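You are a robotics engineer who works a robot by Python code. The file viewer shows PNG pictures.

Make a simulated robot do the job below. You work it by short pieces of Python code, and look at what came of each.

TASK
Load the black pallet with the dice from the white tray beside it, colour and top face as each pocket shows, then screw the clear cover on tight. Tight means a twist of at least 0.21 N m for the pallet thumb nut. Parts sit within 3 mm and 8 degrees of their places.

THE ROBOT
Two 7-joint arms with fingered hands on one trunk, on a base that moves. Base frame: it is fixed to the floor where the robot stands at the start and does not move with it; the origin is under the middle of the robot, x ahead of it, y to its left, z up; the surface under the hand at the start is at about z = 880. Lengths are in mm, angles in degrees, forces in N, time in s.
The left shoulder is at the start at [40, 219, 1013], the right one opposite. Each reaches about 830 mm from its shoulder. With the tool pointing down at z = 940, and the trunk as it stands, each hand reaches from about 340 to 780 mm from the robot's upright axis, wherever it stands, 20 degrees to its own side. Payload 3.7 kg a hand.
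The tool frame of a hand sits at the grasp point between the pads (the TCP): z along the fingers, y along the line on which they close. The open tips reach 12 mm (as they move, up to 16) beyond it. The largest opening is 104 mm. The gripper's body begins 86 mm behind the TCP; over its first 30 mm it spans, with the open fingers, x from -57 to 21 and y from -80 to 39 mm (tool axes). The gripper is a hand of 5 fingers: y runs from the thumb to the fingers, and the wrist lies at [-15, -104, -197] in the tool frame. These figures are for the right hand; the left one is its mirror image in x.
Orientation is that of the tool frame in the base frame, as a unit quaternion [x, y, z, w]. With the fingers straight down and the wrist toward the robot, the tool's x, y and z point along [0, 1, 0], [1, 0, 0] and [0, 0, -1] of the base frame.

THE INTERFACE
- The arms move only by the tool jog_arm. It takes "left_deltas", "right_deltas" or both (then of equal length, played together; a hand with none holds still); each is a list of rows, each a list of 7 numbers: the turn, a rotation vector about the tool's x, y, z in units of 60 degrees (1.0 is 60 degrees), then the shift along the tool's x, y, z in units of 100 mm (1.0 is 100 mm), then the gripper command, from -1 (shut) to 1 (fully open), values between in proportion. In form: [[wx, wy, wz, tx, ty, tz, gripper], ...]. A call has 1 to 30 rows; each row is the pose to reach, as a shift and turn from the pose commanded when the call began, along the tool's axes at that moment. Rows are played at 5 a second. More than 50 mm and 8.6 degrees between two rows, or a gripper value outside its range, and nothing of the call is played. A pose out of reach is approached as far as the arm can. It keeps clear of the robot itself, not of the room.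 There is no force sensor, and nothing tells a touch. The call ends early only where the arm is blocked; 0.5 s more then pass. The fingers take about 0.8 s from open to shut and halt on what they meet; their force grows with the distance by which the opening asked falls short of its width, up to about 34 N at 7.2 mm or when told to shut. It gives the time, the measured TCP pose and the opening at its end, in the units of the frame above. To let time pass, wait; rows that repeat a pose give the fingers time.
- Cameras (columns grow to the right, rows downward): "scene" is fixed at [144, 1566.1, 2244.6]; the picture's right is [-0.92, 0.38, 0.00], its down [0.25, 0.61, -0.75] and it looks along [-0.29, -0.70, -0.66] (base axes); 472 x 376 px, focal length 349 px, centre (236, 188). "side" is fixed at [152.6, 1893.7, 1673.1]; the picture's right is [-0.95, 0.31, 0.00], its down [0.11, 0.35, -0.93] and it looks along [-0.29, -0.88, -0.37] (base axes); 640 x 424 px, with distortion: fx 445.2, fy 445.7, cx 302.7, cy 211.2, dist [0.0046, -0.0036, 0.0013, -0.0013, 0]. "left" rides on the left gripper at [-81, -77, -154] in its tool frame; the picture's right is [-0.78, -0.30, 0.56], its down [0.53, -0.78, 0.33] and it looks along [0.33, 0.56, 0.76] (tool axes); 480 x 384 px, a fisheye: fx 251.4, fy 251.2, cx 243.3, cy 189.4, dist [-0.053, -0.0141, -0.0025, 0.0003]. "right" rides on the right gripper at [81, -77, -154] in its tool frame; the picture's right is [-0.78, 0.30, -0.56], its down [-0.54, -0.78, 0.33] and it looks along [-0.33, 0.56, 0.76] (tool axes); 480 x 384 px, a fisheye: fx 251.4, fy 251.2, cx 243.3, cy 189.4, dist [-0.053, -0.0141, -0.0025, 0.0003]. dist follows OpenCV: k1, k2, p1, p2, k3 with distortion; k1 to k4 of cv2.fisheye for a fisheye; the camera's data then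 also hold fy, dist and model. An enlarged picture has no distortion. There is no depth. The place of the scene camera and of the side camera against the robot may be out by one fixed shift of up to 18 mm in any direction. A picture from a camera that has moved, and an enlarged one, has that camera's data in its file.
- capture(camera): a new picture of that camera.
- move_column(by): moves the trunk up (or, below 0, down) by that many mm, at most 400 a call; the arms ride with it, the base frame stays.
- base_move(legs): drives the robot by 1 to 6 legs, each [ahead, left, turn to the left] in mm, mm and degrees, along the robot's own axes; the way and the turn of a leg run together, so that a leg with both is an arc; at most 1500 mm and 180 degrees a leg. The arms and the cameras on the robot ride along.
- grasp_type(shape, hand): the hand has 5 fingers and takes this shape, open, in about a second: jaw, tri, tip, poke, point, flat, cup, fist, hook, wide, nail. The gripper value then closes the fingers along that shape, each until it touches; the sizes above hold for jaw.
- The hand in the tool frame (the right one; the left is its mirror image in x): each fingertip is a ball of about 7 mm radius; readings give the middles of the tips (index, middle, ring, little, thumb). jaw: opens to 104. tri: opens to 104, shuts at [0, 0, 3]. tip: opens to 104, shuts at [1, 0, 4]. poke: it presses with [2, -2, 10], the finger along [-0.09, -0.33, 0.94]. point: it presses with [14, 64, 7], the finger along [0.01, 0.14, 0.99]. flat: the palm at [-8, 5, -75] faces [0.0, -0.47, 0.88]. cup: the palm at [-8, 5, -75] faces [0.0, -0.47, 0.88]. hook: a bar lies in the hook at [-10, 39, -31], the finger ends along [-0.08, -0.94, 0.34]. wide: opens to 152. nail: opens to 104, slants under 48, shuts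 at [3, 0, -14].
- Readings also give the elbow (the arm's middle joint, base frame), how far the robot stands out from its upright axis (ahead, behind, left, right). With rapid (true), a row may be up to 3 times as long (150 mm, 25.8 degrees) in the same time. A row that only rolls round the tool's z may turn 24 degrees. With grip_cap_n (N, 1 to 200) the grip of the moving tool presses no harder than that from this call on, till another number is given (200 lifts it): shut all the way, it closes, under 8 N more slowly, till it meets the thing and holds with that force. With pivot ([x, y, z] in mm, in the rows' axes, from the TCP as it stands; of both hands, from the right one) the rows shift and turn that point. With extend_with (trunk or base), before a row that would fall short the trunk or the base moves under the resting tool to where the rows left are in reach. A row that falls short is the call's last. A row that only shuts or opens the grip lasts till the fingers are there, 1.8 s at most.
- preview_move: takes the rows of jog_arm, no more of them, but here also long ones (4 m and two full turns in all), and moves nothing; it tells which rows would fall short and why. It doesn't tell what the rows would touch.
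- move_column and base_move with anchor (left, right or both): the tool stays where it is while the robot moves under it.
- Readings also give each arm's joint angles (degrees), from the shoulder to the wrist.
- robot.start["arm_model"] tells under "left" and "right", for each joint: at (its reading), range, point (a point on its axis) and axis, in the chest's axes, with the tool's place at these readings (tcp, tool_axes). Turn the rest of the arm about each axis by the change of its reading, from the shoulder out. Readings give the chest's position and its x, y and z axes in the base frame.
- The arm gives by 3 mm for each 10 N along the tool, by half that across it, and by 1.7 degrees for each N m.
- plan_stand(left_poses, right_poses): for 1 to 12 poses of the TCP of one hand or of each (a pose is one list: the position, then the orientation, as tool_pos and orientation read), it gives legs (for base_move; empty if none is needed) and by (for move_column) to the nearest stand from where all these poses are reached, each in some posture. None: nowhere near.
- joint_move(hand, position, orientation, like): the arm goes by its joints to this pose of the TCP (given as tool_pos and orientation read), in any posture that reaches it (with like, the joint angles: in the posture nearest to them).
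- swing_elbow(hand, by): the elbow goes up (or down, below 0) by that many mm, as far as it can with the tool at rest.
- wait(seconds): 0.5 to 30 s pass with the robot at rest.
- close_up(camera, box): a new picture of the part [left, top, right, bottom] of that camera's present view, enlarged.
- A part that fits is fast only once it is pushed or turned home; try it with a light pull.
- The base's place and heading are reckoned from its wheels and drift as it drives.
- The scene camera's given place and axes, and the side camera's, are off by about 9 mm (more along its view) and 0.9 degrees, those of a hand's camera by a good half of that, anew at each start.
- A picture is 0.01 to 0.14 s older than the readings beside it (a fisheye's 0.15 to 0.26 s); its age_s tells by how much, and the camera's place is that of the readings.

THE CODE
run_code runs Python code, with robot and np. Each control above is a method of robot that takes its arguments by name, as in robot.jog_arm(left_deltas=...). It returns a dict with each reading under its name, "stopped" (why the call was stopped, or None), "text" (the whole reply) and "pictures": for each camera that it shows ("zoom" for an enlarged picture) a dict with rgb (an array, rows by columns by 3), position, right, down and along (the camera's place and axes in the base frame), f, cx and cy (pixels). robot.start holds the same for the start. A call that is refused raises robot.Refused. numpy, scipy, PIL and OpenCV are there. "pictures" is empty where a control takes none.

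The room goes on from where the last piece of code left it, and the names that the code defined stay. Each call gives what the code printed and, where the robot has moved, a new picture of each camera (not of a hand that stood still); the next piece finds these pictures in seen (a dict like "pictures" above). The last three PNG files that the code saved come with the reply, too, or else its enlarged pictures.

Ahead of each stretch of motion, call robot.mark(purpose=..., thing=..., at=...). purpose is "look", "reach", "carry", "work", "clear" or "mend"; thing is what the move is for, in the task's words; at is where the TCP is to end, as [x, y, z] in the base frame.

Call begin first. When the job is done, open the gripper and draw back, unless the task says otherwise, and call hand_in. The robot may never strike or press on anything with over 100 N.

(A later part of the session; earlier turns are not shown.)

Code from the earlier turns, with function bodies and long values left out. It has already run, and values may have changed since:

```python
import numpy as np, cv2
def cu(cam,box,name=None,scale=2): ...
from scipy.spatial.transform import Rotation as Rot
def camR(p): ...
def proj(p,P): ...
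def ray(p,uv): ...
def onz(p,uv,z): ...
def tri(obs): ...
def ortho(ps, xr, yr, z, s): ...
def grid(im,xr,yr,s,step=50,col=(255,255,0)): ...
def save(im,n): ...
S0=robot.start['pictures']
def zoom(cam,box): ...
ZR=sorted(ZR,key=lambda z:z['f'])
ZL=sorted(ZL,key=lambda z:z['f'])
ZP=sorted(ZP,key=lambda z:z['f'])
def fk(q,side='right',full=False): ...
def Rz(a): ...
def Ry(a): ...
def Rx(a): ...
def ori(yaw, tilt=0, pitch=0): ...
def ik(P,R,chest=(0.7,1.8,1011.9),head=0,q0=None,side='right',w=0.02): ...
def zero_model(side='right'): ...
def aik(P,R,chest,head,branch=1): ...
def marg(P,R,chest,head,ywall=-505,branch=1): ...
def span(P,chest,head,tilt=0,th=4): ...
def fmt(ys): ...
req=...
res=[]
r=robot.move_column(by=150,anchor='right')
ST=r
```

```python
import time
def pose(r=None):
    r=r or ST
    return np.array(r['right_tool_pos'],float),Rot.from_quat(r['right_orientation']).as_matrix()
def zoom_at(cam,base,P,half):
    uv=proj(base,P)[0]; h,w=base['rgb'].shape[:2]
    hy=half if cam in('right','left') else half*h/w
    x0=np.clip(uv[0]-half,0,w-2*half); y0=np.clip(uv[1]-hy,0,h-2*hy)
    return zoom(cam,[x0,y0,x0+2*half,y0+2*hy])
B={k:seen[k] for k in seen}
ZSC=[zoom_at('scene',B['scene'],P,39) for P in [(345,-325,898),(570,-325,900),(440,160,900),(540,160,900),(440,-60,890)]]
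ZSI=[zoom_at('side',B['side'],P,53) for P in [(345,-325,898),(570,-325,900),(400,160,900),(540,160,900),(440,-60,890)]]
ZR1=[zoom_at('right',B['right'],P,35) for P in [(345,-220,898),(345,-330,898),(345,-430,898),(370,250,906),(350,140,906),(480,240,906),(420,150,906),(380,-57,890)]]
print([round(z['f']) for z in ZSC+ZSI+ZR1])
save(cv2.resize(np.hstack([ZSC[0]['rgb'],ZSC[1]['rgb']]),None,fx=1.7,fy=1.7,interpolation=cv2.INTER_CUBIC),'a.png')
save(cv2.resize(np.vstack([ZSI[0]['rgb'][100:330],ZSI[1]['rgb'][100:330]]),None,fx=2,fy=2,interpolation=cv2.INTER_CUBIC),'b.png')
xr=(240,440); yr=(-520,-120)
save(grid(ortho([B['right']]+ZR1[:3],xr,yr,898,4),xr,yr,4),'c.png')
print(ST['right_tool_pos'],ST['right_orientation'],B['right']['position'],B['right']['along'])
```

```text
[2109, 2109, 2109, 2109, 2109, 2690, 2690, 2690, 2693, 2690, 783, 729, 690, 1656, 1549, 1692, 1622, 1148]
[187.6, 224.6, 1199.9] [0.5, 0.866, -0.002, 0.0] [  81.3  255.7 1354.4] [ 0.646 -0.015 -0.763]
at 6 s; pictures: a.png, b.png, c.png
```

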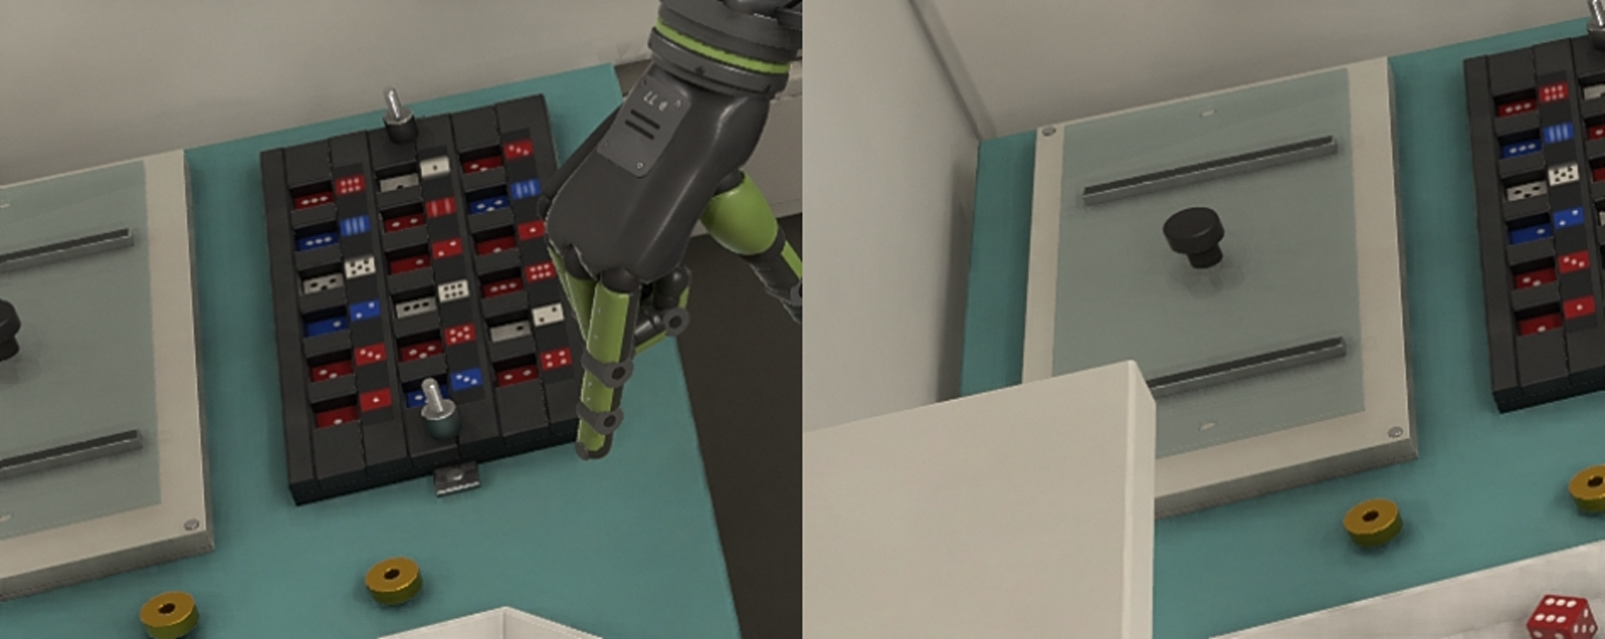

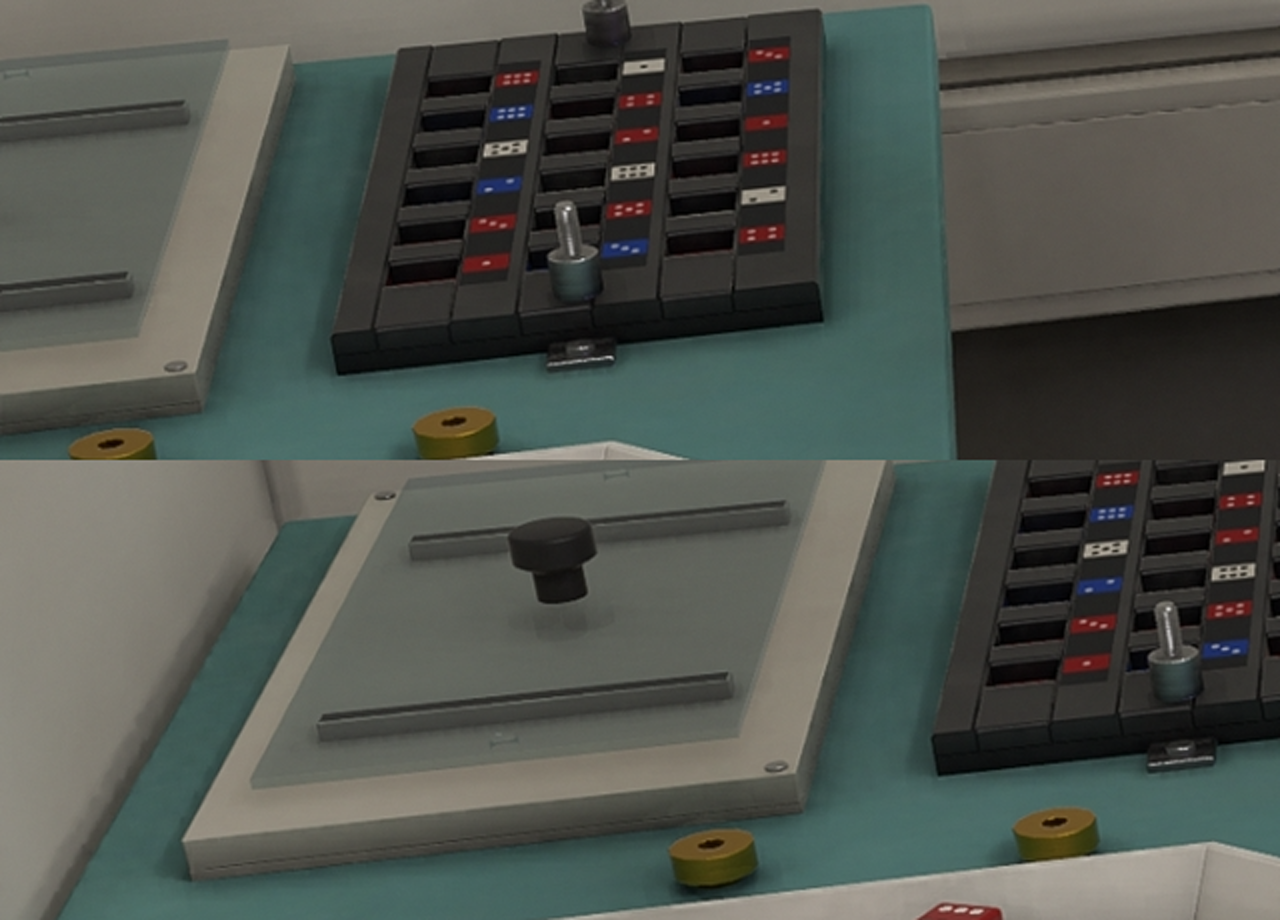

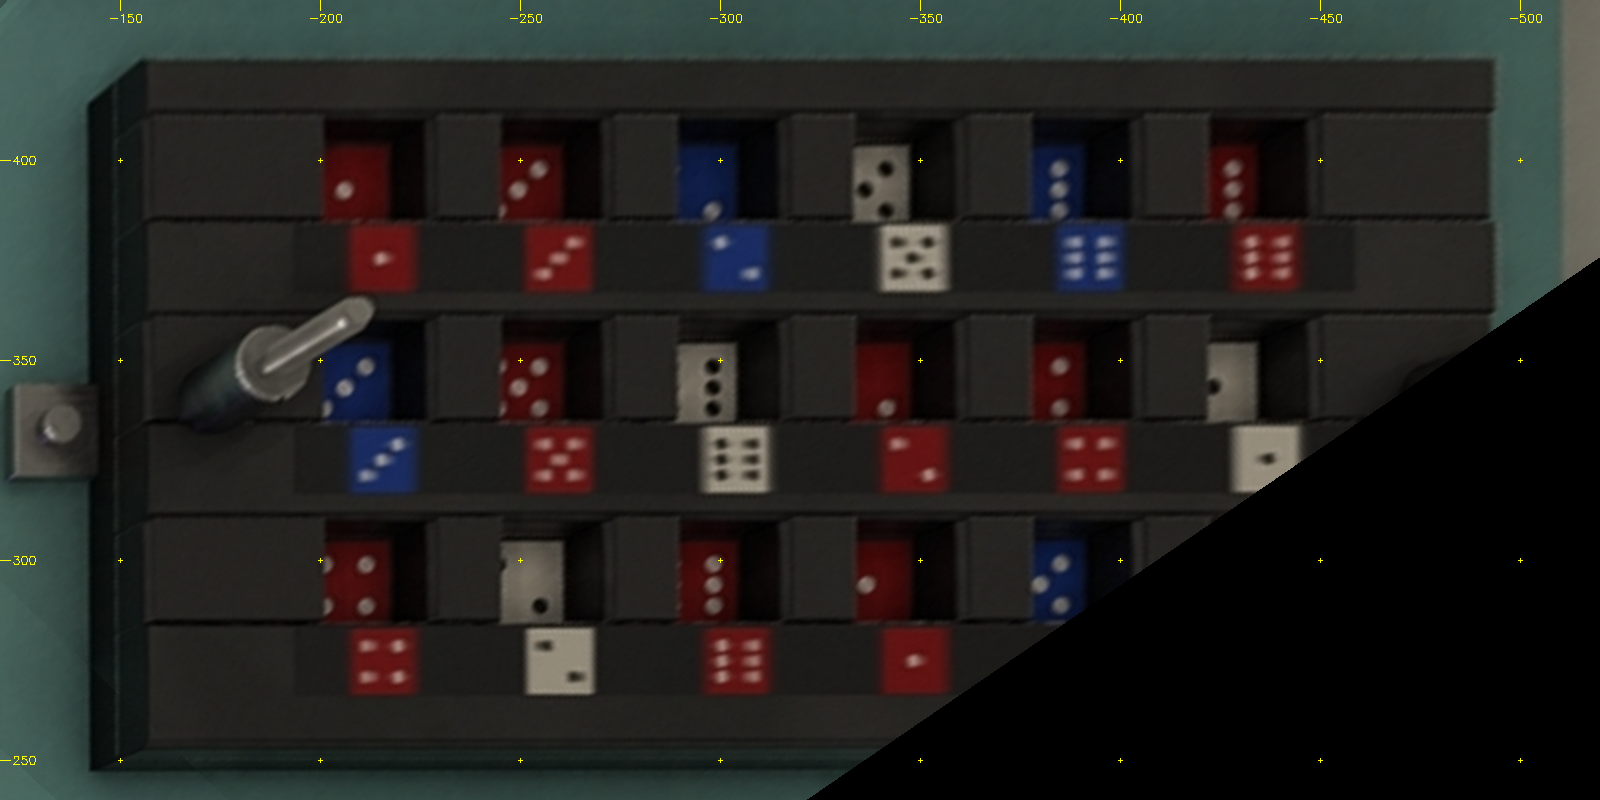

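```python
PAT={1:[(0,0)],2:[(1,1),(-1,-1)],3:[(1,-1),(0,0),(-1,1)],4:[(1,1),(1,-1),(-1,1),(-1,-1)],5:[(1,1),(1,-1),(-1,1),(-1,-1),(0,0)],6:[(a,b) for a in(-1,0,1) for b in (-1,1)]}
# pockets [row 0 near..2 far][col 0 left..5 right]
WANT=[[('r',4),('w',2),('r',6),('r',1),('b',5),('r',3)],
      [('b',3),('r',5),('w',6),('r',2),('r',4),('w',1)],
      [('r',1),('r',3),('b',2),('w',5),('b',6),('r',6)]]
def patch(p,C,U,V,half,s=8):
    g=np.arange(-half,half+1e-6,1/s); a,b=np.meshgrid(g,g,indexing='ij')
    P=np.array(C,float)+a[...,None]*np.array(U)+b[...,None]*np.array(V)
    uv=proj(p,P.reshape(-1,3)).reshape(a.shape+(2,)).astype(np.float32)-0.5
    h,w=p['rgb'].shape[:2]
    ok=(uv[...,0]>1)&(uv[...,0]<w-2)&(uv[...,1]>1)&(uv[...,1]<h-2)&((P-p['position'])@p['along']>0)
    return cv2.remap(p['rgb'],uv[...,0],uv[...,1],cv2.INTER_CUBIC).astype(np.float32),ok,g
def pipness(im,col):
    return {'r':im[...,1:].mean(2),'b':im[...,:2].mean(2),'w':-im.mean(2)}[col]
def colmask(im,col):
    R,G,Bl=im[...,0],im[...,1],im[...,2]
    if col=='r': return (R>1.5*G+8)&(R>1.5*Bl+8)
    if col=='b': return (Bl>1.4*R+8)&(Bl>1.25*G+5)
    return (im.min(2)>70)&(im.max(2)<1.35*im.min(2))&(R>=G-4)
def blobs(p,C,U,V,col,half,rad,s=8,need=0.7):
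    im,ok,g=patch(p,C,U,V,half,s)
    if ok.mean()<0.2: return []
    f=cv2.GaussianBlur(pipness(im,col),(0,0),0.8); cm=colmask(cv2.GaussianBlur(im,(0,0),1),col)
    yy,xx=np.mgrid[-int(rad*s*1.75):int(rad*s*1.75)+1,-int(rad*s*1.75):int(rad*s*1.75)+1]; rr=np.hypot(xx,yy)/s
    disk=(rr<rad*0.8).astype(np.float32); ring=((rr>rad*1.2)&(rr<rad*1.55)).astype(np.float32)
    sc=cv2.filter2D(f,-1,disk/disk.sum()-ring/ring.sum()); cf=cv2.filter2D(cm.astype(np.float32),-1,ring/ring.sum())
    n=len(yy)//2; okk=cv2.erode(ok.astype(np.uint8),np.ones(yy.shape,np.uint8),borderValue=0)>0
    mx=cv2.dilate(sc,np.ones((n,n),np.uint8)); out=[]
    for i,j in zip(*np.where((sc==mx)&(sc>18)&okk&(cf>need))):
        w=f[i-n:i+n+1,j-n:j+n+1]; hi=np.median(w[disk>0]); lo=np.median(w[ring>0])
        if hi-lo<18 or np.std(w[disk>0])>0.33*(hi-lo): continue
        m=np.clip((w-lo)/(hi-lo)*2-0.5,0,1)*(rr<rad*1.35); ar=m.sum()/s/s
        if not 0.55<ar/(np.pi*rad*rad)<1.5: continue
        di=(m*yy).sum()/m.sum(); dj=(m*xx).sum()/m.sum()
        a=g[i]+di/s; b=g[j]+dj/s
        if any(np.hypot(a-o[0],b-o[1])<rad for o in out): continue
        out.append((a,b,np.sqrt(ar/np.pi),hi-lo))
    return out
EX,EY,EZ=np.eye(3)
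def bestz(zs,P,half=10):
    best=None
    for z in zs:
        uv=proj(z,[np.array(P)+[a,b,0] for a in(-half,half) for b in(-half,half)]); h,w=z['rgb'].shape[:2]
        if (np.array(P)-z['position'])@z['along']>0 and uv.min()>2 and uv[:,0].max()<w-2 and uv[:,1].max()<h-2 and (best is None or z['f']>best['f']): best=z
    return best
DICE=[('r',2,588,275,-12),('r',4,603,229,42),('r',1,585,176,2),('r',1,615,105,27),('r',3,605,60,13),('r',3,494,107,20),('r',3,392,103,38),('r',6,404,55,-28),('r',1,340,158,-2),('r',4,354,266,0),
('b',6,527,225,38),('b',3,515,153,-8),('b',5,476,243,-25),('b',3,413,260,2),('w',1,569,136,-20),('w',2,517,64,42),('w',2,475,167,27),('w',5,400,163,15)]
DICE[0]=('r',2,583,273,-12)
for k,(c,n,x,y,a) in enumerate(DICE):
    o=[]
    for zs in (ZR,ZL):
        z=bestz(zs,(x,y,906),14)
        if z is None: o.append(None); continue
        b=blobs(z,(x,y,906),EX,EY,c,16,2.2); o.append([tuple(np.round(q[:3],1).tolist()) for q in b])
    print(k,c,n,o)
```

```text
0 r 2 [[(-6.0, -2.9, 2.3), (8.4, 5.5, 2.3)], [(-10.5, -5.3, 2.2), (3.5, 2.9, 2.2)]]
1 r 4 [[(-6.4, 0.2, 2.3), (1.6, 8.9, 2.3), (2.3, -7.8, 2.3), (10.2, 0.9, 2.3)], [(-11.1, -1.2, 2.2), (-3.4, 7.3, 2.2), (-2.6, -8.9, 2.2), (5.1, -0.4, 2.2)]]
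2 r 1 [[(2.1, 0.7, 2.3)], [(-2.1, 0.3, 2.2)]]
3 r 1 [[(2.8, -0.6, 2.3)], [(-1.4, 1.0, 2.2)]]
4 r 3 [[(-4.9, 3.2, 2.3), (2.1, -1.3, 2.3), (9.2, -5.7, 2.3)], [(-8.4, 5.5, 2.2), (-1.5, 1.2, 2.2), (5.4, -3.1, 2.2)]]
5 r 3 [[(-6.9, 3.0, 2.3), (0.7, -0.4, 2.3), (8.3, -3.8, 2.3)], [(-8.2, 3.3, 2.3), (-0.8, 0.1, 2.3), (6.7, -3.2, 2.3)]]
6 r 3 [[(-8.3, 1.2, 2.3), (0.0, 0.4, 2.3), (8.3, -0.3, 2.3)], [(0.7, 0.2, 2.2), (8.8, -0.5, 2.2)]]
7 r 6 [[(-7.1, -1.8, 2.3), (-2.0, -4.7, 2.3), (-1.3, 8.4, 2.3), (3.2, -7.6, 2.3), (3.8, 5.5, 2.3), (8.9, 2.6, 2.3)], [(-6.1, -1.0, 2.2), (-1.1, -3.8, 2.2), (-0.5, 9.1, 2.2), (3.9, -6.6, 2.2), (4.5, 6.3, 2.2), (9.5, 3.5, 2.2)]]
8 r 1 [[(0.0, 0.7, 2.3)], [(1.5, -0.9, 2.2)]]
9 r 4 [[(-6.5, -3.3, 2.3), (-6.2, 8.5, 2.3), (5.3, -3.5, 2.3), (5.5, 8.3, 2.3)], [(-5.8, -7.0, 2.2), (-5.7, 4.5, 2.2), (5.7, -7.2, 2.2), (5.8, 4.3, 2.2)]]
10 b 6 [[(-6.0, 1.4, 2.3), (-1.5, 5.3, 2.3), (1.8, -7.4, 2.3), (2.9, 9.2, 2.3), (6.2, -3.5, 2.3), (10.7, 0.4, 2.3)], [(-8.8, -0.5, 2.2), (-4.5, 3.4, 2.2), (-1.1, -9.1, 2.2), (-0.2, 7.2, 2.2), (3.2, -5.2, 2.2), (7.5, -1.4, 2.2)]]
11 b 3 [[(-3.8, 7.7, 2.3), (1.1, 1.0, 2.3), (6.0, -5.8, 2.3)], [(-5.9, 7.2, 2.2), (-1.1, 0.7, 2.2), (3.7, -5.9, 2.2)]]
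12 b 5 [[(-12.5, -9.9, 1.8), (-7.0, -0.9, 2.3), (-1.9, 9.7, 2.3), (0.8, 1.9, 2.3), (3.6, -6.0, 2.3), (8.7, 4.6, 2.3)], [(-8.9, -3.5, 2.2), (-4.0, 6.9, 2.2), (-1.2, -0.7, 2.2), (1.6, -8.4, 2.2), (6.5, 2.0, 2.2)]]
13 b 3 [[(-6.2, 8.0, 2.3), (0.1, 2.5, 2.3), (6.3, -3.0, 2.3)], [(-6.8, 4.5, 2.2), (-0.7, -0.8, 2.2), (5.4, -6.2, 2.2)]]
14 w 1 [[(2.1, -0.4, 2.2)], [(-1.2, 0.1, 2.2)]]
15 w 2 [[(-7.4, -1.8, 2.2), (9.2, -1.1, 2.2)], [(-8.9, -0.1, 2.1), (7.3, 0.7, 2.2)]]
16 w 2 [[(-2.2, -7.7, 2.2), (2.7, 8.2, 2.2)], [(-3.5, -8.4, 2.2), (1.1, 7.2, 2.2)]]
17 w 5 [[(-7.1, 5.0, 2.2), (-4.1, -6.4, 2.2), (0.1, 0.8, 2.2), (4.3, 8.0, 2.2), (7.3, -3.4, 2.2)], [(-6.9, 3.5, 2.2), (-3.8, -7.7, 2.3), (0.3, -0.6, 2.2), (4.3, 6.4, 2.2), (7.3, -4.7, 2.2)]]
at 6 s; pictures: none, as the robot has not moved
```

```python
from scipy.sparse import lil_matrix
SHOTS={}   # name -> dict(cam, pre, pos, R(nominal cam axes rows), tcp)
OBS=[]     # (shot, key, dir in cam frame, sigma)
PAR={'extR':np.zeros(6),'left':np.zeros(6),'scene':np.zeros(6),'side':np.zeros(6),'base':np.zeros(4),
     'dz':np.array([906.,5.8]),'lab':np.array([275.3,-211.3,898.,0.,50.5,44.4,3.85]),'flo':np.array([24.0,0,9.,5.2])}
for k,(c,n,x,y,a) in enumerate(DICE): PAR['d%d'%k]=np.array([x,y,a],float)
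PRI={'extR':[3.5]*3+[0.35]*3,'left':[3.5]*3+[.35]*3,'scene':[14]*3+[.7]*3,'side':[14]*3+[.7]*3,'base':[4,4,1,.4]}
def addshot(name,cam,p,pre=False,tcp=None):
    R=camR(p); U,_,Vt=np.linalg.svd(R); R=U@Vt
    SHOTS[name]=dict(cam=cam,pre=pre,pos=np.array(p['position'],float),R=R,tcp=tcp)
    if cam=='right': PAR['s_'+name]=np.zeros(6); PRI['s_'+name]=[.4]*3+[.08]*3
def rv(v): return cv2.Rodrigues(np.radians(np.array(v,float)))[0]
def campose(name,Pm=None,own=True):
    Pm=Pm or PAR; s=SHOTS[name]; e=Pm['extR' if s['cam']=='right' else s['cam']]
    Rc=s['R'].T; pos=s['pos']+Rc@e[:3]; Rc=Rc@rv(e[3:])
    if s['cam']=='right' and own:
        n=Pm['s_'+name]; D=rv(n[3:]); pos=s['tcp']+D@(pos-s['tcp'])+n[:3]; Rc=D@Rc
    if s['pre']:
        b=Pm['base']; D=rv([0,0,b[3]]); pos=D@pos+b[:3]; Rc=D@Rc
    return pos,Rc
def cor(p,name,own=True):
    pos,Rc=campose(name,own=own); q=dict(p); q.update(position=pos,right=Rc[:,0],down=Rc[:,1],along=Rc[:,2]); return q
def r2(a): a=np.radians(a); return np.array([[np.cos(a),-np.sin(a)],[np.sin(a),np.cos(a)]])
def pt(key,Pm=None):
    Pm=Pm or PAR
    if key[0]=='d':
        d=Pm['d%d'%key[1]]; return np.r_[d[:2]+r2(d[2])@np.array(key[2])*Pm['dz'][1],Pm['dz'][0]]
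    L=Pm['lab']; F=Pm['flo']
    if key[0]=='l': return np.r_[L[:2]+r2(L[3])@(np.array([key[1]*L[4],-key[2]*L[5]])+np.array(key[3])*L[6]),L[2]]
    if key[0]=='f': return np.r_[L[:2]+r2(L[3])@(np.array([key[1]*L[4]+F[0],-key[2]*L[5]+F[1]])+np.array(key[3])*F[3]),L[2]-F[2]]
    if key[0]=='p': return Pm['p_'+key[1]]
def addob(name,z,key,X):
    d=camR(z)@(np.array(X)-z['position']); d/=np.linalg.norm(d); OBS.append((name,key,d,max(0.25/z['f'],0.00015)))
G9=[(a,b) for a in(-1,0,1) for b in(-1,0,1)]
def match(B,E,tol,search):
    # B detected (n,2), E expected (m,2): common shift, then nearest
    if len(B)==0: return []
    best=([],1e9)
    for b in B:
        for e in E:
            s=b-e
            if np.linalg.norm(s)>search: continue
            D=np.linalg.norm(B[:,None]-(E+s)[None],axis=2); m=[(i,D[i].argmin()) for i in range(len(B)) if D[i].min()<tol]
            if len(m)>len(best[0]) or (len(m)==len(best[0]) and np.linalg.norm(s)<best[1]): best=(m,np.linalg.norm(s))
    return best[0]
DPAT={}
def obs_dice(name,zs,ks,search=5,shift=(0,0,0)):
    zs=[cor(z,name) for z in zs]; got=[]
    for k in ks:
        c,n=DICE[k][:2]; C=pt(('d',k,(0,0)))+shift; z=bestz(zs,C,12)
        if z is None: continue
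        b=np.array([q[:2] for q in blobs(z,C,EX,EY,c,14+search,2.25)]).reshape(-1,2)
        opts=[DPAT[k]] if k in DPAT else [PAT[n],[(-q,p) for p,q in PAT[n]]]
        ms=[(match(b,np.array([pt(('d',k,g))+shift-C for g in o])[:,:2],1.6,search),o) for o in opts]
        m,o=max(ms,key=lambda t:len(t[0]))
        if len(m)<max(1,n-1) or (n==2 and len(m)<2): continue
        DPAT[k]=o; got.append(k)
        for i,j in m: addob(name,z,('d',k,o[j]),C+np.r_[b[i],0])
    return got
def obs_lab(name,zs,search=3,shift=(0,0,0),floor=(),skip=()):
    zs=[cor(z,name) for z in zs]; got=[]
    for i in range(3):
        for j in range(6):
            if (i,j) in skip: continue
            c,n=WANT[i][j]
            for kind,rad in (('l',1.45),('f',2.0)):
                if kind=='f' and (i,j) not in floor: continue
                C=pt((kind,i,j,(0,0)))+shift; z=bestz(zs,C,7)
                if z is None: continue
                b=np.array([q[:2] for q in blobs(z,C,EX,EY,c,9+search,rad,s=10,need=0.6 if kind=='l' else 0.8)]).reshape(-1,2)
                m=match(b,np.array([pt((kind,i,j,g))+shift-C for g in PAT[n]])[:,:2],0.8,search)
                if not m or (kind=='l' and len(m)<(n+1)//2): continue
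                got.append((kind,i,j,len(m)))
                for a,e in m: addob(name,z,(kind,i,j,PAT[n][e]),C+np.r_[b[a],0])
    return got
def solve(free=None,shots=None,verbose=True):
    ob=[o for o in OBS if shots is None or o[0] in shots]
    keys=[k for k in PAR if free is None or k in free]; idx={}; n=0
    for k in keys: idx[k]=slice(n,n+len(PAR[k])); n+=len(PAR[k])
    x0=np.concatenate([PAR[k] for k in keys])
    sn=sorted({o[0] for o in ob}); kk=list({o[1] for o in ob}); si=np.array([sn.index(o[0]) for o in ob]); km={k:i for i,k in enumerate(kk)}; ki=np.array([km[o[1]] for o in ob])
    Dd=np.array([o[2] for o in ob]); sg=np.array([o[3] for o in ob])
    u1=np.cross(Dd,[0,1,0]); u1/=np.linalg.norm(u1,axis=1)[:,None]; u2=np.cross(Dd,u1)
    pw=np.concatenate([1/np.array(PRI[k],float) if k in PRI else np.full(len(PAR[k]),1e-2) for k in keys]); pm=np.concatenate([np.zeros(len(PAR[k])) if k in PRI else PAR[k] for k in keys])
    def un(x):
        Pm=dict(PAR); Pm.update({k:x[idx[k]] for k in keys}); return Pm
    def res(x):
        Pm=un(x); cp=[campose(s,Pm) for s in sn]; X=np.array([pt(k,Pm) for k in kk])[ki]
        q=np.einsum('nij,ni->nj',np.array([c[1] for c in cp])[si],X-np.array([c[0] for c in cp])[si]); q/=np.linalg.norm(q,axis=1)[:,None]
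        return np.r_[(q*u1).sum(1)/sg,(q*u2).sum(1)/sg]
    x=x0.copy()
    for it in range(6):
        r0=res(x); J=np.array([(res(x+1e-4*np.eye(n)[i])-r0)/1e-4 for i in range(n)]).T
        w=np.ones(len(r0)) if it==0 and np.median(abs(r0))>3 else 1/np.sqrt(1+(r0/max(2.5,3*np.median(abs(r0))))**2)
        H=(J*w[:,None]).T@(J*w[:,None])+np.diag(pw**2); dx=-np.linalg.solve(H,(J*w[:,None]).T@(r0*w)+pw**2*(x-pm)); x=x+dx
        if abs(dx).max()<0.02: break
    PAR.update({k:x[idx[k]].copy() for k in keys}); r0=res(x); sd=np.sqrt(np.diag(np.linalg.inv(H))); e=np.hypot(*r0.reshape(2,-1))
    if verbose:
        print('res',{s:(int((si==i).sum()),round(float(np.median(e[si==i])),2),round(float(e[si==i].max()),1)) for i,s in enumerate(sn)})
        for k in keys:
            if k in ('extR','base','dz','lab','flo','scene','side','left') or (k[:2] in('s_','p_') and verbose>1): print(k,PAR[k],'+-',sd[idx[k]])
    return {k:sd[idx[k]] for k in keys}
addshot('r0','right',S0['right'],True,np.array(robot.start['right_tool_pos'])); addshot('l0','left',S0['left'],True)
addshot('r1','right',B['right'],False,pose()[0]); addshot('scene','scene',B['scene']); addshot('side','side',B['side'])
ALL=[(i,j) for i in range(3) for j in range(6)]
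print(obs_dice('r0',ZR,range(18))); print(obs_dice('l0',ZL,range(18))); print(obs_dice('r1',ZR1,range(18),search=7))
print(obs_lab('r0',ZP,floor=ALL)); print(obs_lab('r1',ZR1,shift=np.array([-0.5,-4,0]),floor=ALL))
sd=solve(verbose=2)
```

```text
[0, 1, 2, 3, 4, 5, 6, 7, 8, 9, 10, 11, 12, 13, 14, 15, 16, 17]
[0, 1, 2, 3, 4, 5, 6, 7, 8, 9, 10, 11, 12, 13, 14, 16, 17]
[8, 9, 10, 12, 13, 16, 17]
[('l', 0, 0, 4), ('l', 0, 1, 2), ('f', 0, 1, 1), ('l', 0, 2, 6), ('f', 0, 2, 6), ('l', 0, 3, 1), ('f', 0, 3, 1), ('l', 0, 4, 5), ('f', 0, 4, 3), ('l', 0, 5, 3), ('f', 0, 5, 2), ('f', 1, 0, 1), ('l', 1, 2, 6), ('l', 1, 3, 2), ('f', 1, 3, 1), ('l', 1, 4, 4), ('f', 1, 4, 2), ('l', 1, 5, 1), ('f', 1, 5, 1), ('l', 2, 0, 1), ('f', 2, 0, 1), ('l', 2, 4, 6), ('f', 2, 4, 2), ('l', 2, 5, 6), ('f', 2, 5, 3)]
[('l', 0, 0, 4), ('f', 0, 0, 2), ('l', 0, 1, 2), ('f', 0, 1, 1), ('l', 0, 2, 6), ('f', 0, 2, 3), ('l', 0, 3, 1), ('f', 0, 3, 1), ('f', 0, 4, 1), ('l', 1, 0, 3), ('f', 1, 0, 2), ('l', 1, 1, 5), ('f', 1, 1, 3), ('l', 1, 2, 6), ('f', 1, 2, 3), ('l', 1, 3, 2), ('f', 1, 3, 1), ('l', 1, 4, 4), ('f', 1, 4, 2), ('l', 2, 0, 1), ('f', 2, 0, 1), ('l', 2, 1, 3), ('f', 2, 1, 2), ('l', 2, 2, 2), ('l', 2, 3, 5), ('f', 2, 3, 3), ('l', 2, 4, 6), ('f', 2, 4, 2), ('l', 2, 5, 6), ('f', 2, 5, 3)]
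res {'l0': (51, 0.27, 0.7), 'r0': (125, 0.3, 1.3), 'r1': (112, 0.27, 1.9)}
extR [-1.554 -0.007  4.565  0.144  0.073 -0.176] +- [2.518 2.428 2.44  0.139 0.095 0.18 ]
left [-1.924 -0.753 -3.974  0.282 -0.146  0.024] +- [2.752 2.493 2.755 0.136 0.103 0.178]
scene [0. 0. 0. 0. 0. 0.] +- [14.  14.  14.   0.7  0.7  0.7]
side [0. 0. 0. 0. 0. 0.] +- [14.  14.  14.   0.7  0.7  0.7]
base [-0.825 -2.844  0.319  0.174] +- [2.728 2.717 0.528 0.109]
dz [906.918   5.819] +- [4.703 0.056]
lab [ 278.811 -213.424  896.113    0.289   50.346   44.291    3.851] +- [3.892 5.805 4.796 0.243 0.483 0.426 0.039]
flo [23.28  -0.087  9.218  5.282] +- [0.225 0.087 0.138 0.054]
s_r0 [ 0.005 -0.025 -0.006  0.035  0.004  0.018] +- [0.397 0.399 0.375 0.057 0.058 0.077]
s_r1 [ 0.008  0.029 -0.051 -0.033 -0.03  -0.009] +- [0.399 0.399 0.376 0.057 0.059 0.078]
at 6 s; pictures: none, as the robot has not moved
```

```python
from scipy.spatial.transform import Slerp
CMD=list(pose()); GAP=104.
def gval(gap): return float(np.clip(gap/52-1,-1,1))
def mkpath(wps,acc=16.,w=7.5):
    # wps: list of (P,R,gap,blend,vmax); starts at CMD. mm per row
    Ps=[CMD[0]]+[np.array(x[0],float) for x in wps]; Rs=Rot.from_matrix([CMD[1]]+[x[1] for x in wps]); Gs=[GAP]+[x[2] for x in wps]
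    n=len(wps); sl=Slerp(np.arange(n+1),Rs); L=[np.linalg.norm(Ps[i+1]-Ps[i]) for i in range(n)]
    u=np.linspace(0,n,n*200+1); P=np.array([np.interp(u,np.arange(n+1),[p[k] for p in Ps]) for k in range(3)]).T
    for i in range(1,n):
        r=wps[i-1][3]
        if r<=0 or L[i-1]<1e-6 or L[i]<1e-6: continue
        a=min(r/L[i-1],0.5 if i>1 else 0.9); b=min(r/L[i],0.5 if i<n-1 else 0.9)
        A=Ps[i]+(Ps[i-1]-Ps[i])*a; Bq=Ps[i]+(Ps[i+1]-Ps[i])*b; m=(u>=i-a)&(u<=i+b)
        t=np.where(u[m]<i,0.5*(u[m]-(i-a))/a,0.5+0.5*(u[m]-i)/b)[:,None]; P[m]=(1-t)**2*A+2*t*(1-t)*Ps[i]+t*t*Bq
    R=sl(u); G=np.interp(u,np.arange(n+1),Gs)
    ds=np.maximum(np.linalg.norm(np.diff(P,axis=0),axis=1),np.degrees((R[:-1].inv()*R[1:]).magnitude())*46/w)+1e-6
    vm=np.array([wps[min(int(x),n-1)][4] for x in u],float); v=vm.copy(); v[0]=min(v[0],4); v[-1]=min(v[-1],3)
    for i in range(len(ds)): v[i+1]=min(v[i+1],np.sqrt(v[i]**2+2*acc*ds[i]))
    for i in range(len(ds)-1,-1,-1): v[i]=min(v[i],np.sqrt(v[i+1]**2+2*acc*ds[i]))
    T=np.r_[0,np.cumsum(2*ds/(v[1:]+v[:-1]))]; N=max(1,int(np.ceil(T[-1]))); uu=np.interp(np.linspace(0,T[-1],N+1)[1:],T,u)
    return [(np.array([np.interp(x,u,P[:,k]) for k in range(3)]),sl(min(x,n)).as_matrix(),float(np.interp(x,u,G))) for x in uu]
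def torows(path):
    P0_,R0_=CMD
    return [[*map(float,Rot.from_matrix(R0_.T@R).as_rotvec(degrees=True)/60),*map(float,R0_.T@(P-P0_)/100),gval(g)] for P,R,g in path]
LOG=[]
def play(path,quiet=False,**kw):
    global ST,GAP
    while path:
        n=len(path) if len(path)<=30 else (len(path)+1)//2 if len(path)<=60 else 30
        part,path=path[:n],path[n:]
        r=robot.jog_arm(right_deltas=torows(part),**kw); ST=r
        CMD[0],CMD[1],GAP=part[-1]
        P,R=pose(); e=P-CMD[0]; er=Rot.from_matrix(R@CMD[1].T).as_rotvec(degrees=True); LOG.append((CMD[0],CMD[1],P,R,r['right_joint angles'],r['chest position']))
        if not quiet or r['stopped']: print('t%.1f n%d tcp'%(r['time'],n),P,'err',e.round(1),er.round(2),'gap',r['right_finger_gap'],'q',np.round(r['right_joint angles']).astype(int),'elb',np.round(r['right_elbow']).astype(int),r['stopped'] or '')
        if r['stopped'] or np.linalg.norm(e)>6:
            print(r['text']); CMD[0],CMD[1]=P,R; raise RuntimeError('stopped')
    return r
def prev(path):
    k=max(1,int(np.ceil(len(path)/30))); p=path[::-1][::k][::-1]
    return robot.preview_move(right_deltas=torows(p))['text']
def chest(): return np.array(ST['chest position'],float)
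def die(k): d=PAR['d%d'%k]; return np.r_[d[:2],PAR['dz'][0]],d[2]
def clearance(k,yaw,left,reach=36,hw=9):
    C=die(k)[0][:2]; g=np.array([(a,b) for a in np.r_[np.linspace(-reach,-12,13),np.linspace(12,reach,13)] for b in (-hw,0,hw)]); P=C+g@r2(yaw).T; m=99
    for j in left:
        if j==k: continue
        Cj,aj=die(j); q=np.abs((P-Cj[:2])@r2(aj))-12; m=min(m,(np.linalg.norm(np.maximum(q,0),axis=1)+np.minimum(q.max(1),0)).min())
    # tray wall at z~893: octagon
    x,y=P.T; wall=np.min([641-x,x-280,300-y,y-22,(855+14-(x+y))/1.414+8,((575)-(x-y))/1.414,((x+y)-345)/1.414,((x-y)-25)/1.414],axis=0).min()
    return round(m,1),round(wall,1)
for k in range(18):
    C,a=die(k); a=(a+45)%90-45
    print(k,DICE[k][:2],C[:2].round(0),[(int(round(y)),clearance(k,y,range(18)),round(marg(C-[0,0,4],ori(y),chest(),30))) for y in (a-90,a,a+90) if -100<y<110])
for i in range(3):
    print([ [round(marg(pt(('f',i,j,(0,0)))+[0,0,20],ori(y,t),chest(),30)) for y,t in ((0,0),(0,45),(-90,45),(90,0))] for j in range(6)])
print(DPAT)
```

```text
0 ('r', 2) [581. 271.] [(-15, (np.float64(12.2), np.float64(-5.6)), 30), (75, (np.float64(8.5), np.float64(-15.3)), -99)]
1 ('r', 4) [602. 226.] [(-42, (np.float64(0.8), np.float64(6.4)), -99), (48, (np.float64(7.7), np.float64(0.4)), 18)]
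2 ('r', 1) [585. 174.] [(-88, (np.float64(-5.2), np.float64(46.2)), -99), (2, (np.float64(15.5), np.float64(20.2)), 44), (92, (np.float64(-5.2), np.float64(46.2)), -99)]
3 ('r', 1) [616. 103.] [(-63, (np.float64(6.2), np.float64(1.0)), -99), (27, (np.float64(12.4), np.float64(-10.8)), 19)]
4 ('r', 3) [605.  57.] [(-77, (np.float64(0.3), np.float64(-16.2)), -99), (13, (np.float64(18.3), np.float64(-7.5)), 37), (103, (np.float64(0.3), np.float64(-16.2)), -99)]
5 ('r', 3) [494. 104.] [(-69, (np.float64(-1.8), np.float64(45.2)), 21), (21, (np.float64(11.9), np.float64(60.6)), 41)]
6 ('r', 3) [392. 100.] [(-50, (np.float64(1.9), np.float64(44.9)), 21), (40, (np.float64(20.2), np.float64(48.1)), 25)]
7 ('r', 6) [405.  53.] [(-29, (np.float64(10.6), np.float64(5.4)), 25), (61, (np.float64(11.5), np.float64(-5.1)), 18)]
8 ('r', 1) [340. 155.] [(-92, (np.float64(31.9), np.float64(50.0)), 17), (-2, (np.float64(9.6), np.float64(24.0)), 21), (88, (np.float64(31.9), np.float64(50.0)), 13)]
9 ('r', 4) [353. 263.] [(-91, (np.float64(37.5), np.float64(0.8)), 14), (-1, (np.float64(10.4), np.float64(13.8)), 31), (89, (np.float64(37.5), np.float64(0.8)), 13)]
10 ('b', 6) [527. 222.] [(-48, (np.float64(6.4), np.float64(44.9)), 27), (42, (np.float64(20.1), np.float64(47.1)), 24)]
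11 ('b', 3) [515. 151.] [(-99, (np.float64(-1.3), np.float64(92.1)), -99), (-9, (np.float64(-5.8), np.float64(89.5)), 38), (81, (np.float64(-1.3), np.float64(92.1)), 40)]
12 ('b', 5) [475. 241.] [(-25, (np.float64(3.4), np.float64(35.9)), 32), (65, (np.float64(26.5), np.float64(23.0)), 4)]
13 ('b', 3) [412. 258.] [(-86, (np.float64(36.5), np.float64(5.8)), 13), (4, (np.float64(10.4), np.float64(30.9)), 37), (94, (np.float64(36.5), np.float64(5.8)), 32)]
14 ('w', 1) [569. 133.] [(-20, (np.float64(3.8), np.float64(35.0)), 40), (70, (np.float64(-5.2), np.float64(51.1)), 37)]
15 ('w', 2) [517.  61.] [(-42, (np.float64(0.7), np.float64(7.7)), 28), (48, (np.float64(21.4), np.float64(6.0)), 16)]
16 ('w', 2) [474. 164.] [(-62, (np.float64(3.8), np.float64(100.1)), 21), (28, (np.float64(4.8), np.float64(111.0)), 42)]
17 ('w', 5) [400. 160.] [(-75, (np.float64(8.9), np.float64(100.8)), 19), (15, (np.float64(10.1), np.float64(82.5)), 30), (105, (np.float64(8.9), np.float64(100.8)), 47)]
[[8, 0, 23, 32], [14, 2, 27, 33], [22, 1, 32, 34], [30, -2, 32, 33], [39, -1, 31, 35], [43, 3, 31, -99]]
[[17, 10, 26, 40], [22, 11, 30, 40], [29, 8, 35, 40], [37, 4, 33, 37], [43, 3, 33, 28], [45, 5, 32, -99]]
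[[26, 20, 30, 46], [32, 19, 33, 44], [38, 14, 33, 39], [41, 10, 34, 30], [42, 8, 32, 14], [42, 8, 13, -99]]
{0: [(1, 1), (-1, -1)], 1: [(1, 1), (1, -1), (-1, 1), (-1, -1)], 2: [(0, 0)], 3: [(0, 0)], 4: [(1, -1), (0, 0), (-1, 1)], 5: [(1, -1), (0, 0), (-1, 1)], 6: [(1, -1), (0, 0), (-1, 1)], 7: [(-1, -1), (-1, 1), (0, -1), (0, 1), (1, -1), (1, 1)], 8: [(0, 0)], 9: [(1, 1), (1, -1), (-1, 1), (-1, -1)], 10: [(-1, -1), (-1, 1), (0, -1), (0, 1), (1, -1), (1, 1)], 11: [(1, -1), (0, 0), (-1, 1)], 12: [(1, 1), (1, -1), (-1, 1), (-1, -1), (0, 0)], 13: [(1, -1), (0, 0), (-1, 1)], 14: [(0, 0)], 15: [(-1, 1), (1, -1)], 16: [(1, 1), (-1, -1)], 17: [(1, 1), (1, -1), (-1, 1), (-1, -1), (0, 0)]}
at 6 s; pictures: none, as the robot has not moved
```

```python
NS=[2]
def shot(dice=(),labs=(),extra=(),half=32):
    """enlarged pictures of the right camera at the present pose"""
    base=robot.capture(camera='right')['pictures']['right']; name='r%d'%NS[0]; NS[0]+=1
    addshot(name,'right',base,False,pose()[0]); bc=cor(base,name); zs=[]
    for P in [die(k)[0] for k in dice]+[pt(('l',i,j,(0,0))) for i,j in labs]+list(extra):
        P=np.array(P,float); uv=proj(bc,P)[0]
        if not(25<uv[0]<455 and 25<uv[1]<360) or np.hypot(uv[0]-243,uv[1]-189)>225: continue
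        z=bestz([cor(z,name) for z in zs],P,16)
        if z is not None: continue
        h=max(half,251*34/np.linalg.norm(P-bc['position']))
        zs.append(zoom_at('right',bc,P,h))
    return name,base,zs
LEFT=set(range(18))
C,a=die(9)
robot.mark(purpose='reach',thing='red die showing 4',at=[*C[:2],902])
p=mkpath([(C+[-25,-5,120],ori(a+4),50,0,45)]); print(prev(p)); play(p)
n,base,zs=shot(dice=sorted(LEFT)); print(n,len(zs),obs_dice(n,zs,sorted(LEFT)))
sd=solve(verbose=2); print(ST['right_fingertips'])
```

```text
every row is in reach
right fingertips at the last pose, as now bent (base frame): [[386.0, 261.0, 1027.0], [326.0, 247.0, 1076.0], [322.0, 231.0, 1084.0], [322.0, 220.0, 1091.0], [268.0, 253.0, 1027.0]]
t8.7 n8 tcp [ 328.6  256.1 1029.3] err [ 0.7 -1.9  2.4] [ 0.08 -0.08  0.1 ] gap 48.4 q [ 108   30  -99  110 -111   95  -75] elb [ 298  -52 1249] 
r2 12 [0, 1, 9, 10, 12, 13, 17]
res {'l0': (51, 0.26, 0.9), 'r0': (125, 0.32, 1.3), 'r1': (112, 0.27, 1.9), 'r2': (28, 0.23, 0.8)}
extR [ 2.178 -0.769  7.789  0.213 -0.022 -0.36 ] +- [1.805 1.62  2.129 0.113 0.079 0.149]
left [ 1.015 -4.716 -4.703  0.161 -0.192 -0.118] +- [2.1   2.094 2.311 0.116 0.091 0.15 ]
scene [0. 0. 0. 0. 0. 0.] +- [14.  14.  14.   0.7  0.7  0.7]
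side [0. 0. 0. 0. 0. 0.] +- [14.  14.  14.   0.7  0.7  0.7]
base [0.333 1.663 0.686 0.186] +- [1.156 1.179 0.51  0.094]
dz [910.143   5.779] +- [2.691 0.018]
lab [ 284.087 -210.8    899.378    0.497   50.008   43.995    3.825] +- [1.423 1.349 2.737 0.194 0.147 0.131 0.016]
flo [23.122 -0.08   9.148  5.245] +- [0.074 0.086 0.108 0.025]
s_r0 [-0.007  0.08   0.05   0.043 -0.047  0.004] +- [0.397 0.397 0.375 0.05  0.049 0.077]
s_r1 [ 0.182  0.249  0.306  0.001 -0.09  -0.012] +- [0.386 0.387 0.351 0.049 0.051 0.056]
s_r2 [-0.186 -0.265 -0.416 -0.011  0.128  0.029] +- [0.384 0.385 0.369 0.055 0.051 0.057]
[[0.6, 32.1, 3.9], [-9.3, -4.0, -47.0], [-24.1, -6.9, -55.2], [-35.9, -8.4, -61.7], [0.4, -33.3, 2.7]]
at 9 s; pictures: scene, right, side, 133_zoom.png, 134_zoom.png, 135_zoom.png
```

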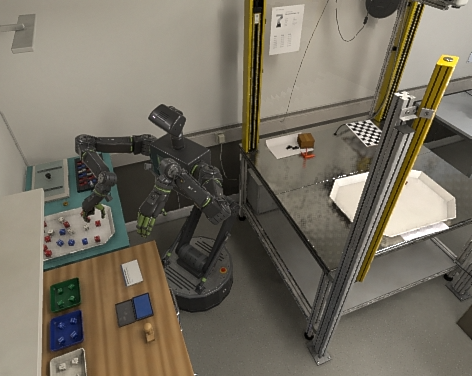

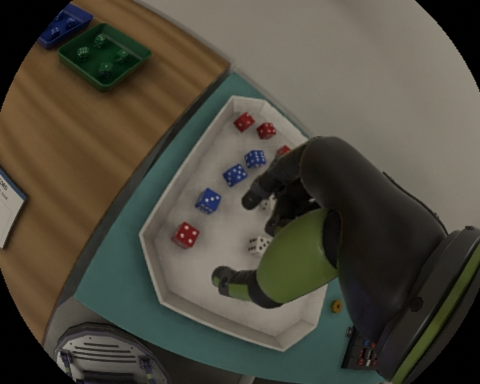

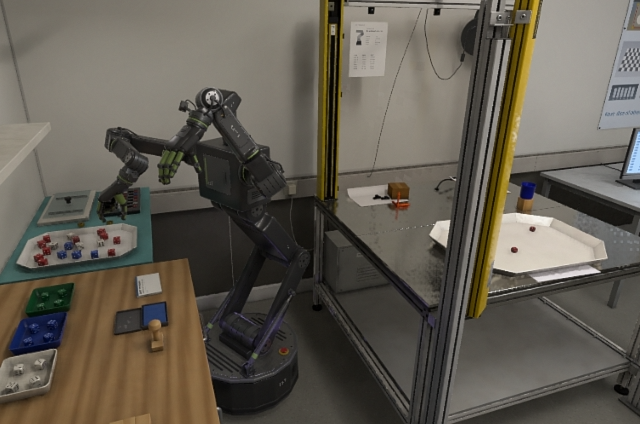

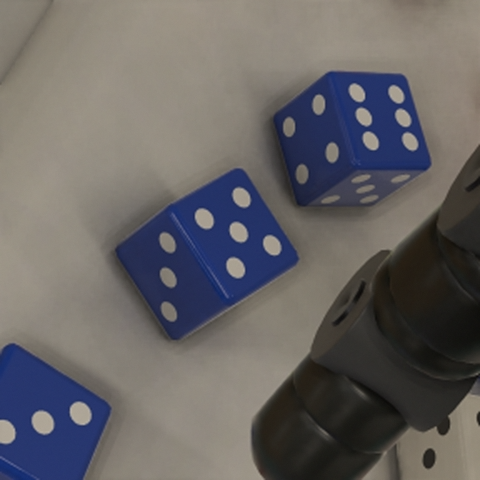

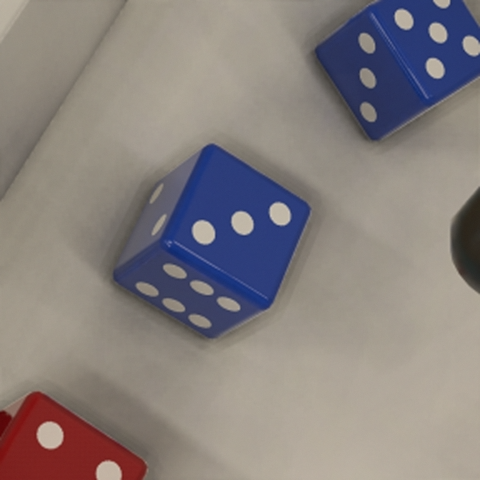

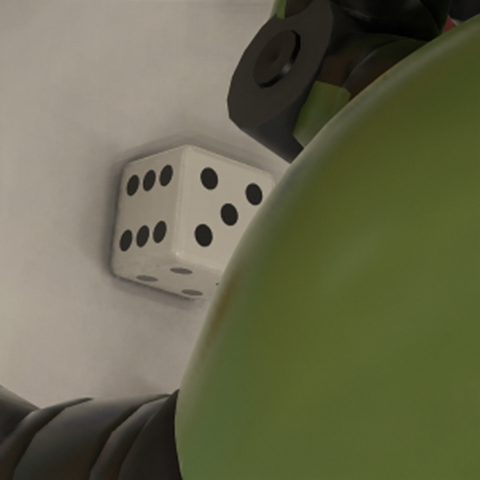

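```python
r=robot.capture(camera='right'); print(r.keys(), r['text'], r['pictures']['right']['position'], base['position'])
C,a=die(9); print(C,a)
p=mkpath([(C+[-3,0,28],ori(a),40,0,40)]); play(p)
n,base,zs=shot(dice=sorted(LEFT)); print(n,len(zs),obs_dice(n,zs,sorted(LEFT)))
sd=solve(verbose=2); print(ST['right_fingertips'],die(9))
P,R=pose()
def mark_pts(z,Ps,rad=7,col=(255,255,0),scale=2):
    im=cv2.resize(z['rgb'],None,fx=scale,fy=scale,interpolation=cv2.INTER_CUBIC)
    for X in Ps:
        d=np.array(X)-z['position']; L=np.linalg.norm(d); d/=L; u=np.cross(d,[0,0,1]); u/=np.linalg.norm(u); v=np.cross(d,u); t=np.linspace(0,2*np.pi,40)[:,None]
        cv2.polylines(im,[np.round(proj(z,X+rad*(np.cos(t)*u+np.sin(t)*v))*scale*16).astype(np.int32)],True,col,1,cv2.LINE_AA,4)
    return im
tips=[P+R@np.array(ST['right_fingertips'][i]) for i in(0,4)]
z=cor(zoom_at('right',cor(base,n),P,62),n); save(mark_pts(z,tips),'a.png')
zs1=zoom_at('side',B['side'],P,40); save(mark_pts(zs1,tips),'b.png')
zs2=zoom_at('scene',B['scene'],P,30); save(mark_pts(zs2,tips),'c.png')
```

```text
dict_keys(['stopped', 'text', 'taken', 'pictures']) taken [ 247.   333.5 1184.4] [ 247.   333.5 1184.4]
[355.884 262.75  910.143] -0.5017399328170616
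t10.2 n5 tcp [351.7 259.9 940. ] err [-1.2 -2.8  1.9] [-0.08  0.08  0.34] gap 38.0 q [  99   28 -106  106 -121   89  -69] elb [ 308  -37 1204] 
r3 13 [0, 1, 2, 8, 9, 10, 12, 13]
res {'l0': (51, 0.29, 0.7), 'r0': (125, 0.3, 1.7), 'r1': (112, 0.28, 1.9), 'r2': (28, 0.21, 1.2), 'r3': (24, 0.35, 1.1)}
extR [ 1.512 -0.773  7.179  0.192 -0.014 -0.332] +- [1.703 1.55  2.082 0.109 0.074 0.145]
left [ 0.002 -3.955 -4.243  0.177 -0.2   -0.086] +- [1.903 2.017 2.256 0.114 0.089 0.148]
scene [0. 0. 0. 0. 0. 0.] +- [14.  14.  14.   0.7  0.7  0.7]
side [0. 0. 0. 0. 0. 0.] +- [14.  14.  14.   0.7  0.7  0.7]
base [0.37  0.455 0.725 0.159] +- [1.115 0.974 0.507 0.089]
dz [908.747   5.798] +- [2.566 0.013]
lab [ 283.361 -212.195  897.99     0.438   50.177   44.142    3.838] +- [1.219 1.081 2.606 0.189 0.108 0.098 0.014]
flo [23.2   -0.081  9.181  5.263] +- [0.057 0.086 0.107 0.022]
s_r0 [-0.006  0.051  0.057  0.041 -0.05   0.007] +- [0.397 0.396 0.375 0.045 0.044 0.077]
s_r1 [ 0.095  0.242  0.378 -0.001 -0.088 -0.036] +- [0.383 0.386 0.348 0.044 0.047 0.047]
s_r2 [ 0.063 -0.495 -0.878 -0.004  0.133  0.003] +- [0.264 0.267 0.259 0.051 0.045 0.046]
s_r3 [-0.162  0.249  0.385 -0.005 -0.005  0.044] +- [0.295 0.299 0.329 0.05  0.044 0.047]
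[[-0.3, 27.1, 3.6], [-9.3, -4.0, -47.0], [-24.1, -6.9, -55.2], [-35.9, -8.4, -61.7], [0.6, -27.9, 2.8]] (array([355.893, 262.921, 908.747]), np.float64(-0.5626639579478077))
at 10 s; pictures: scene, right, side, a.png, b.png, c.png
```

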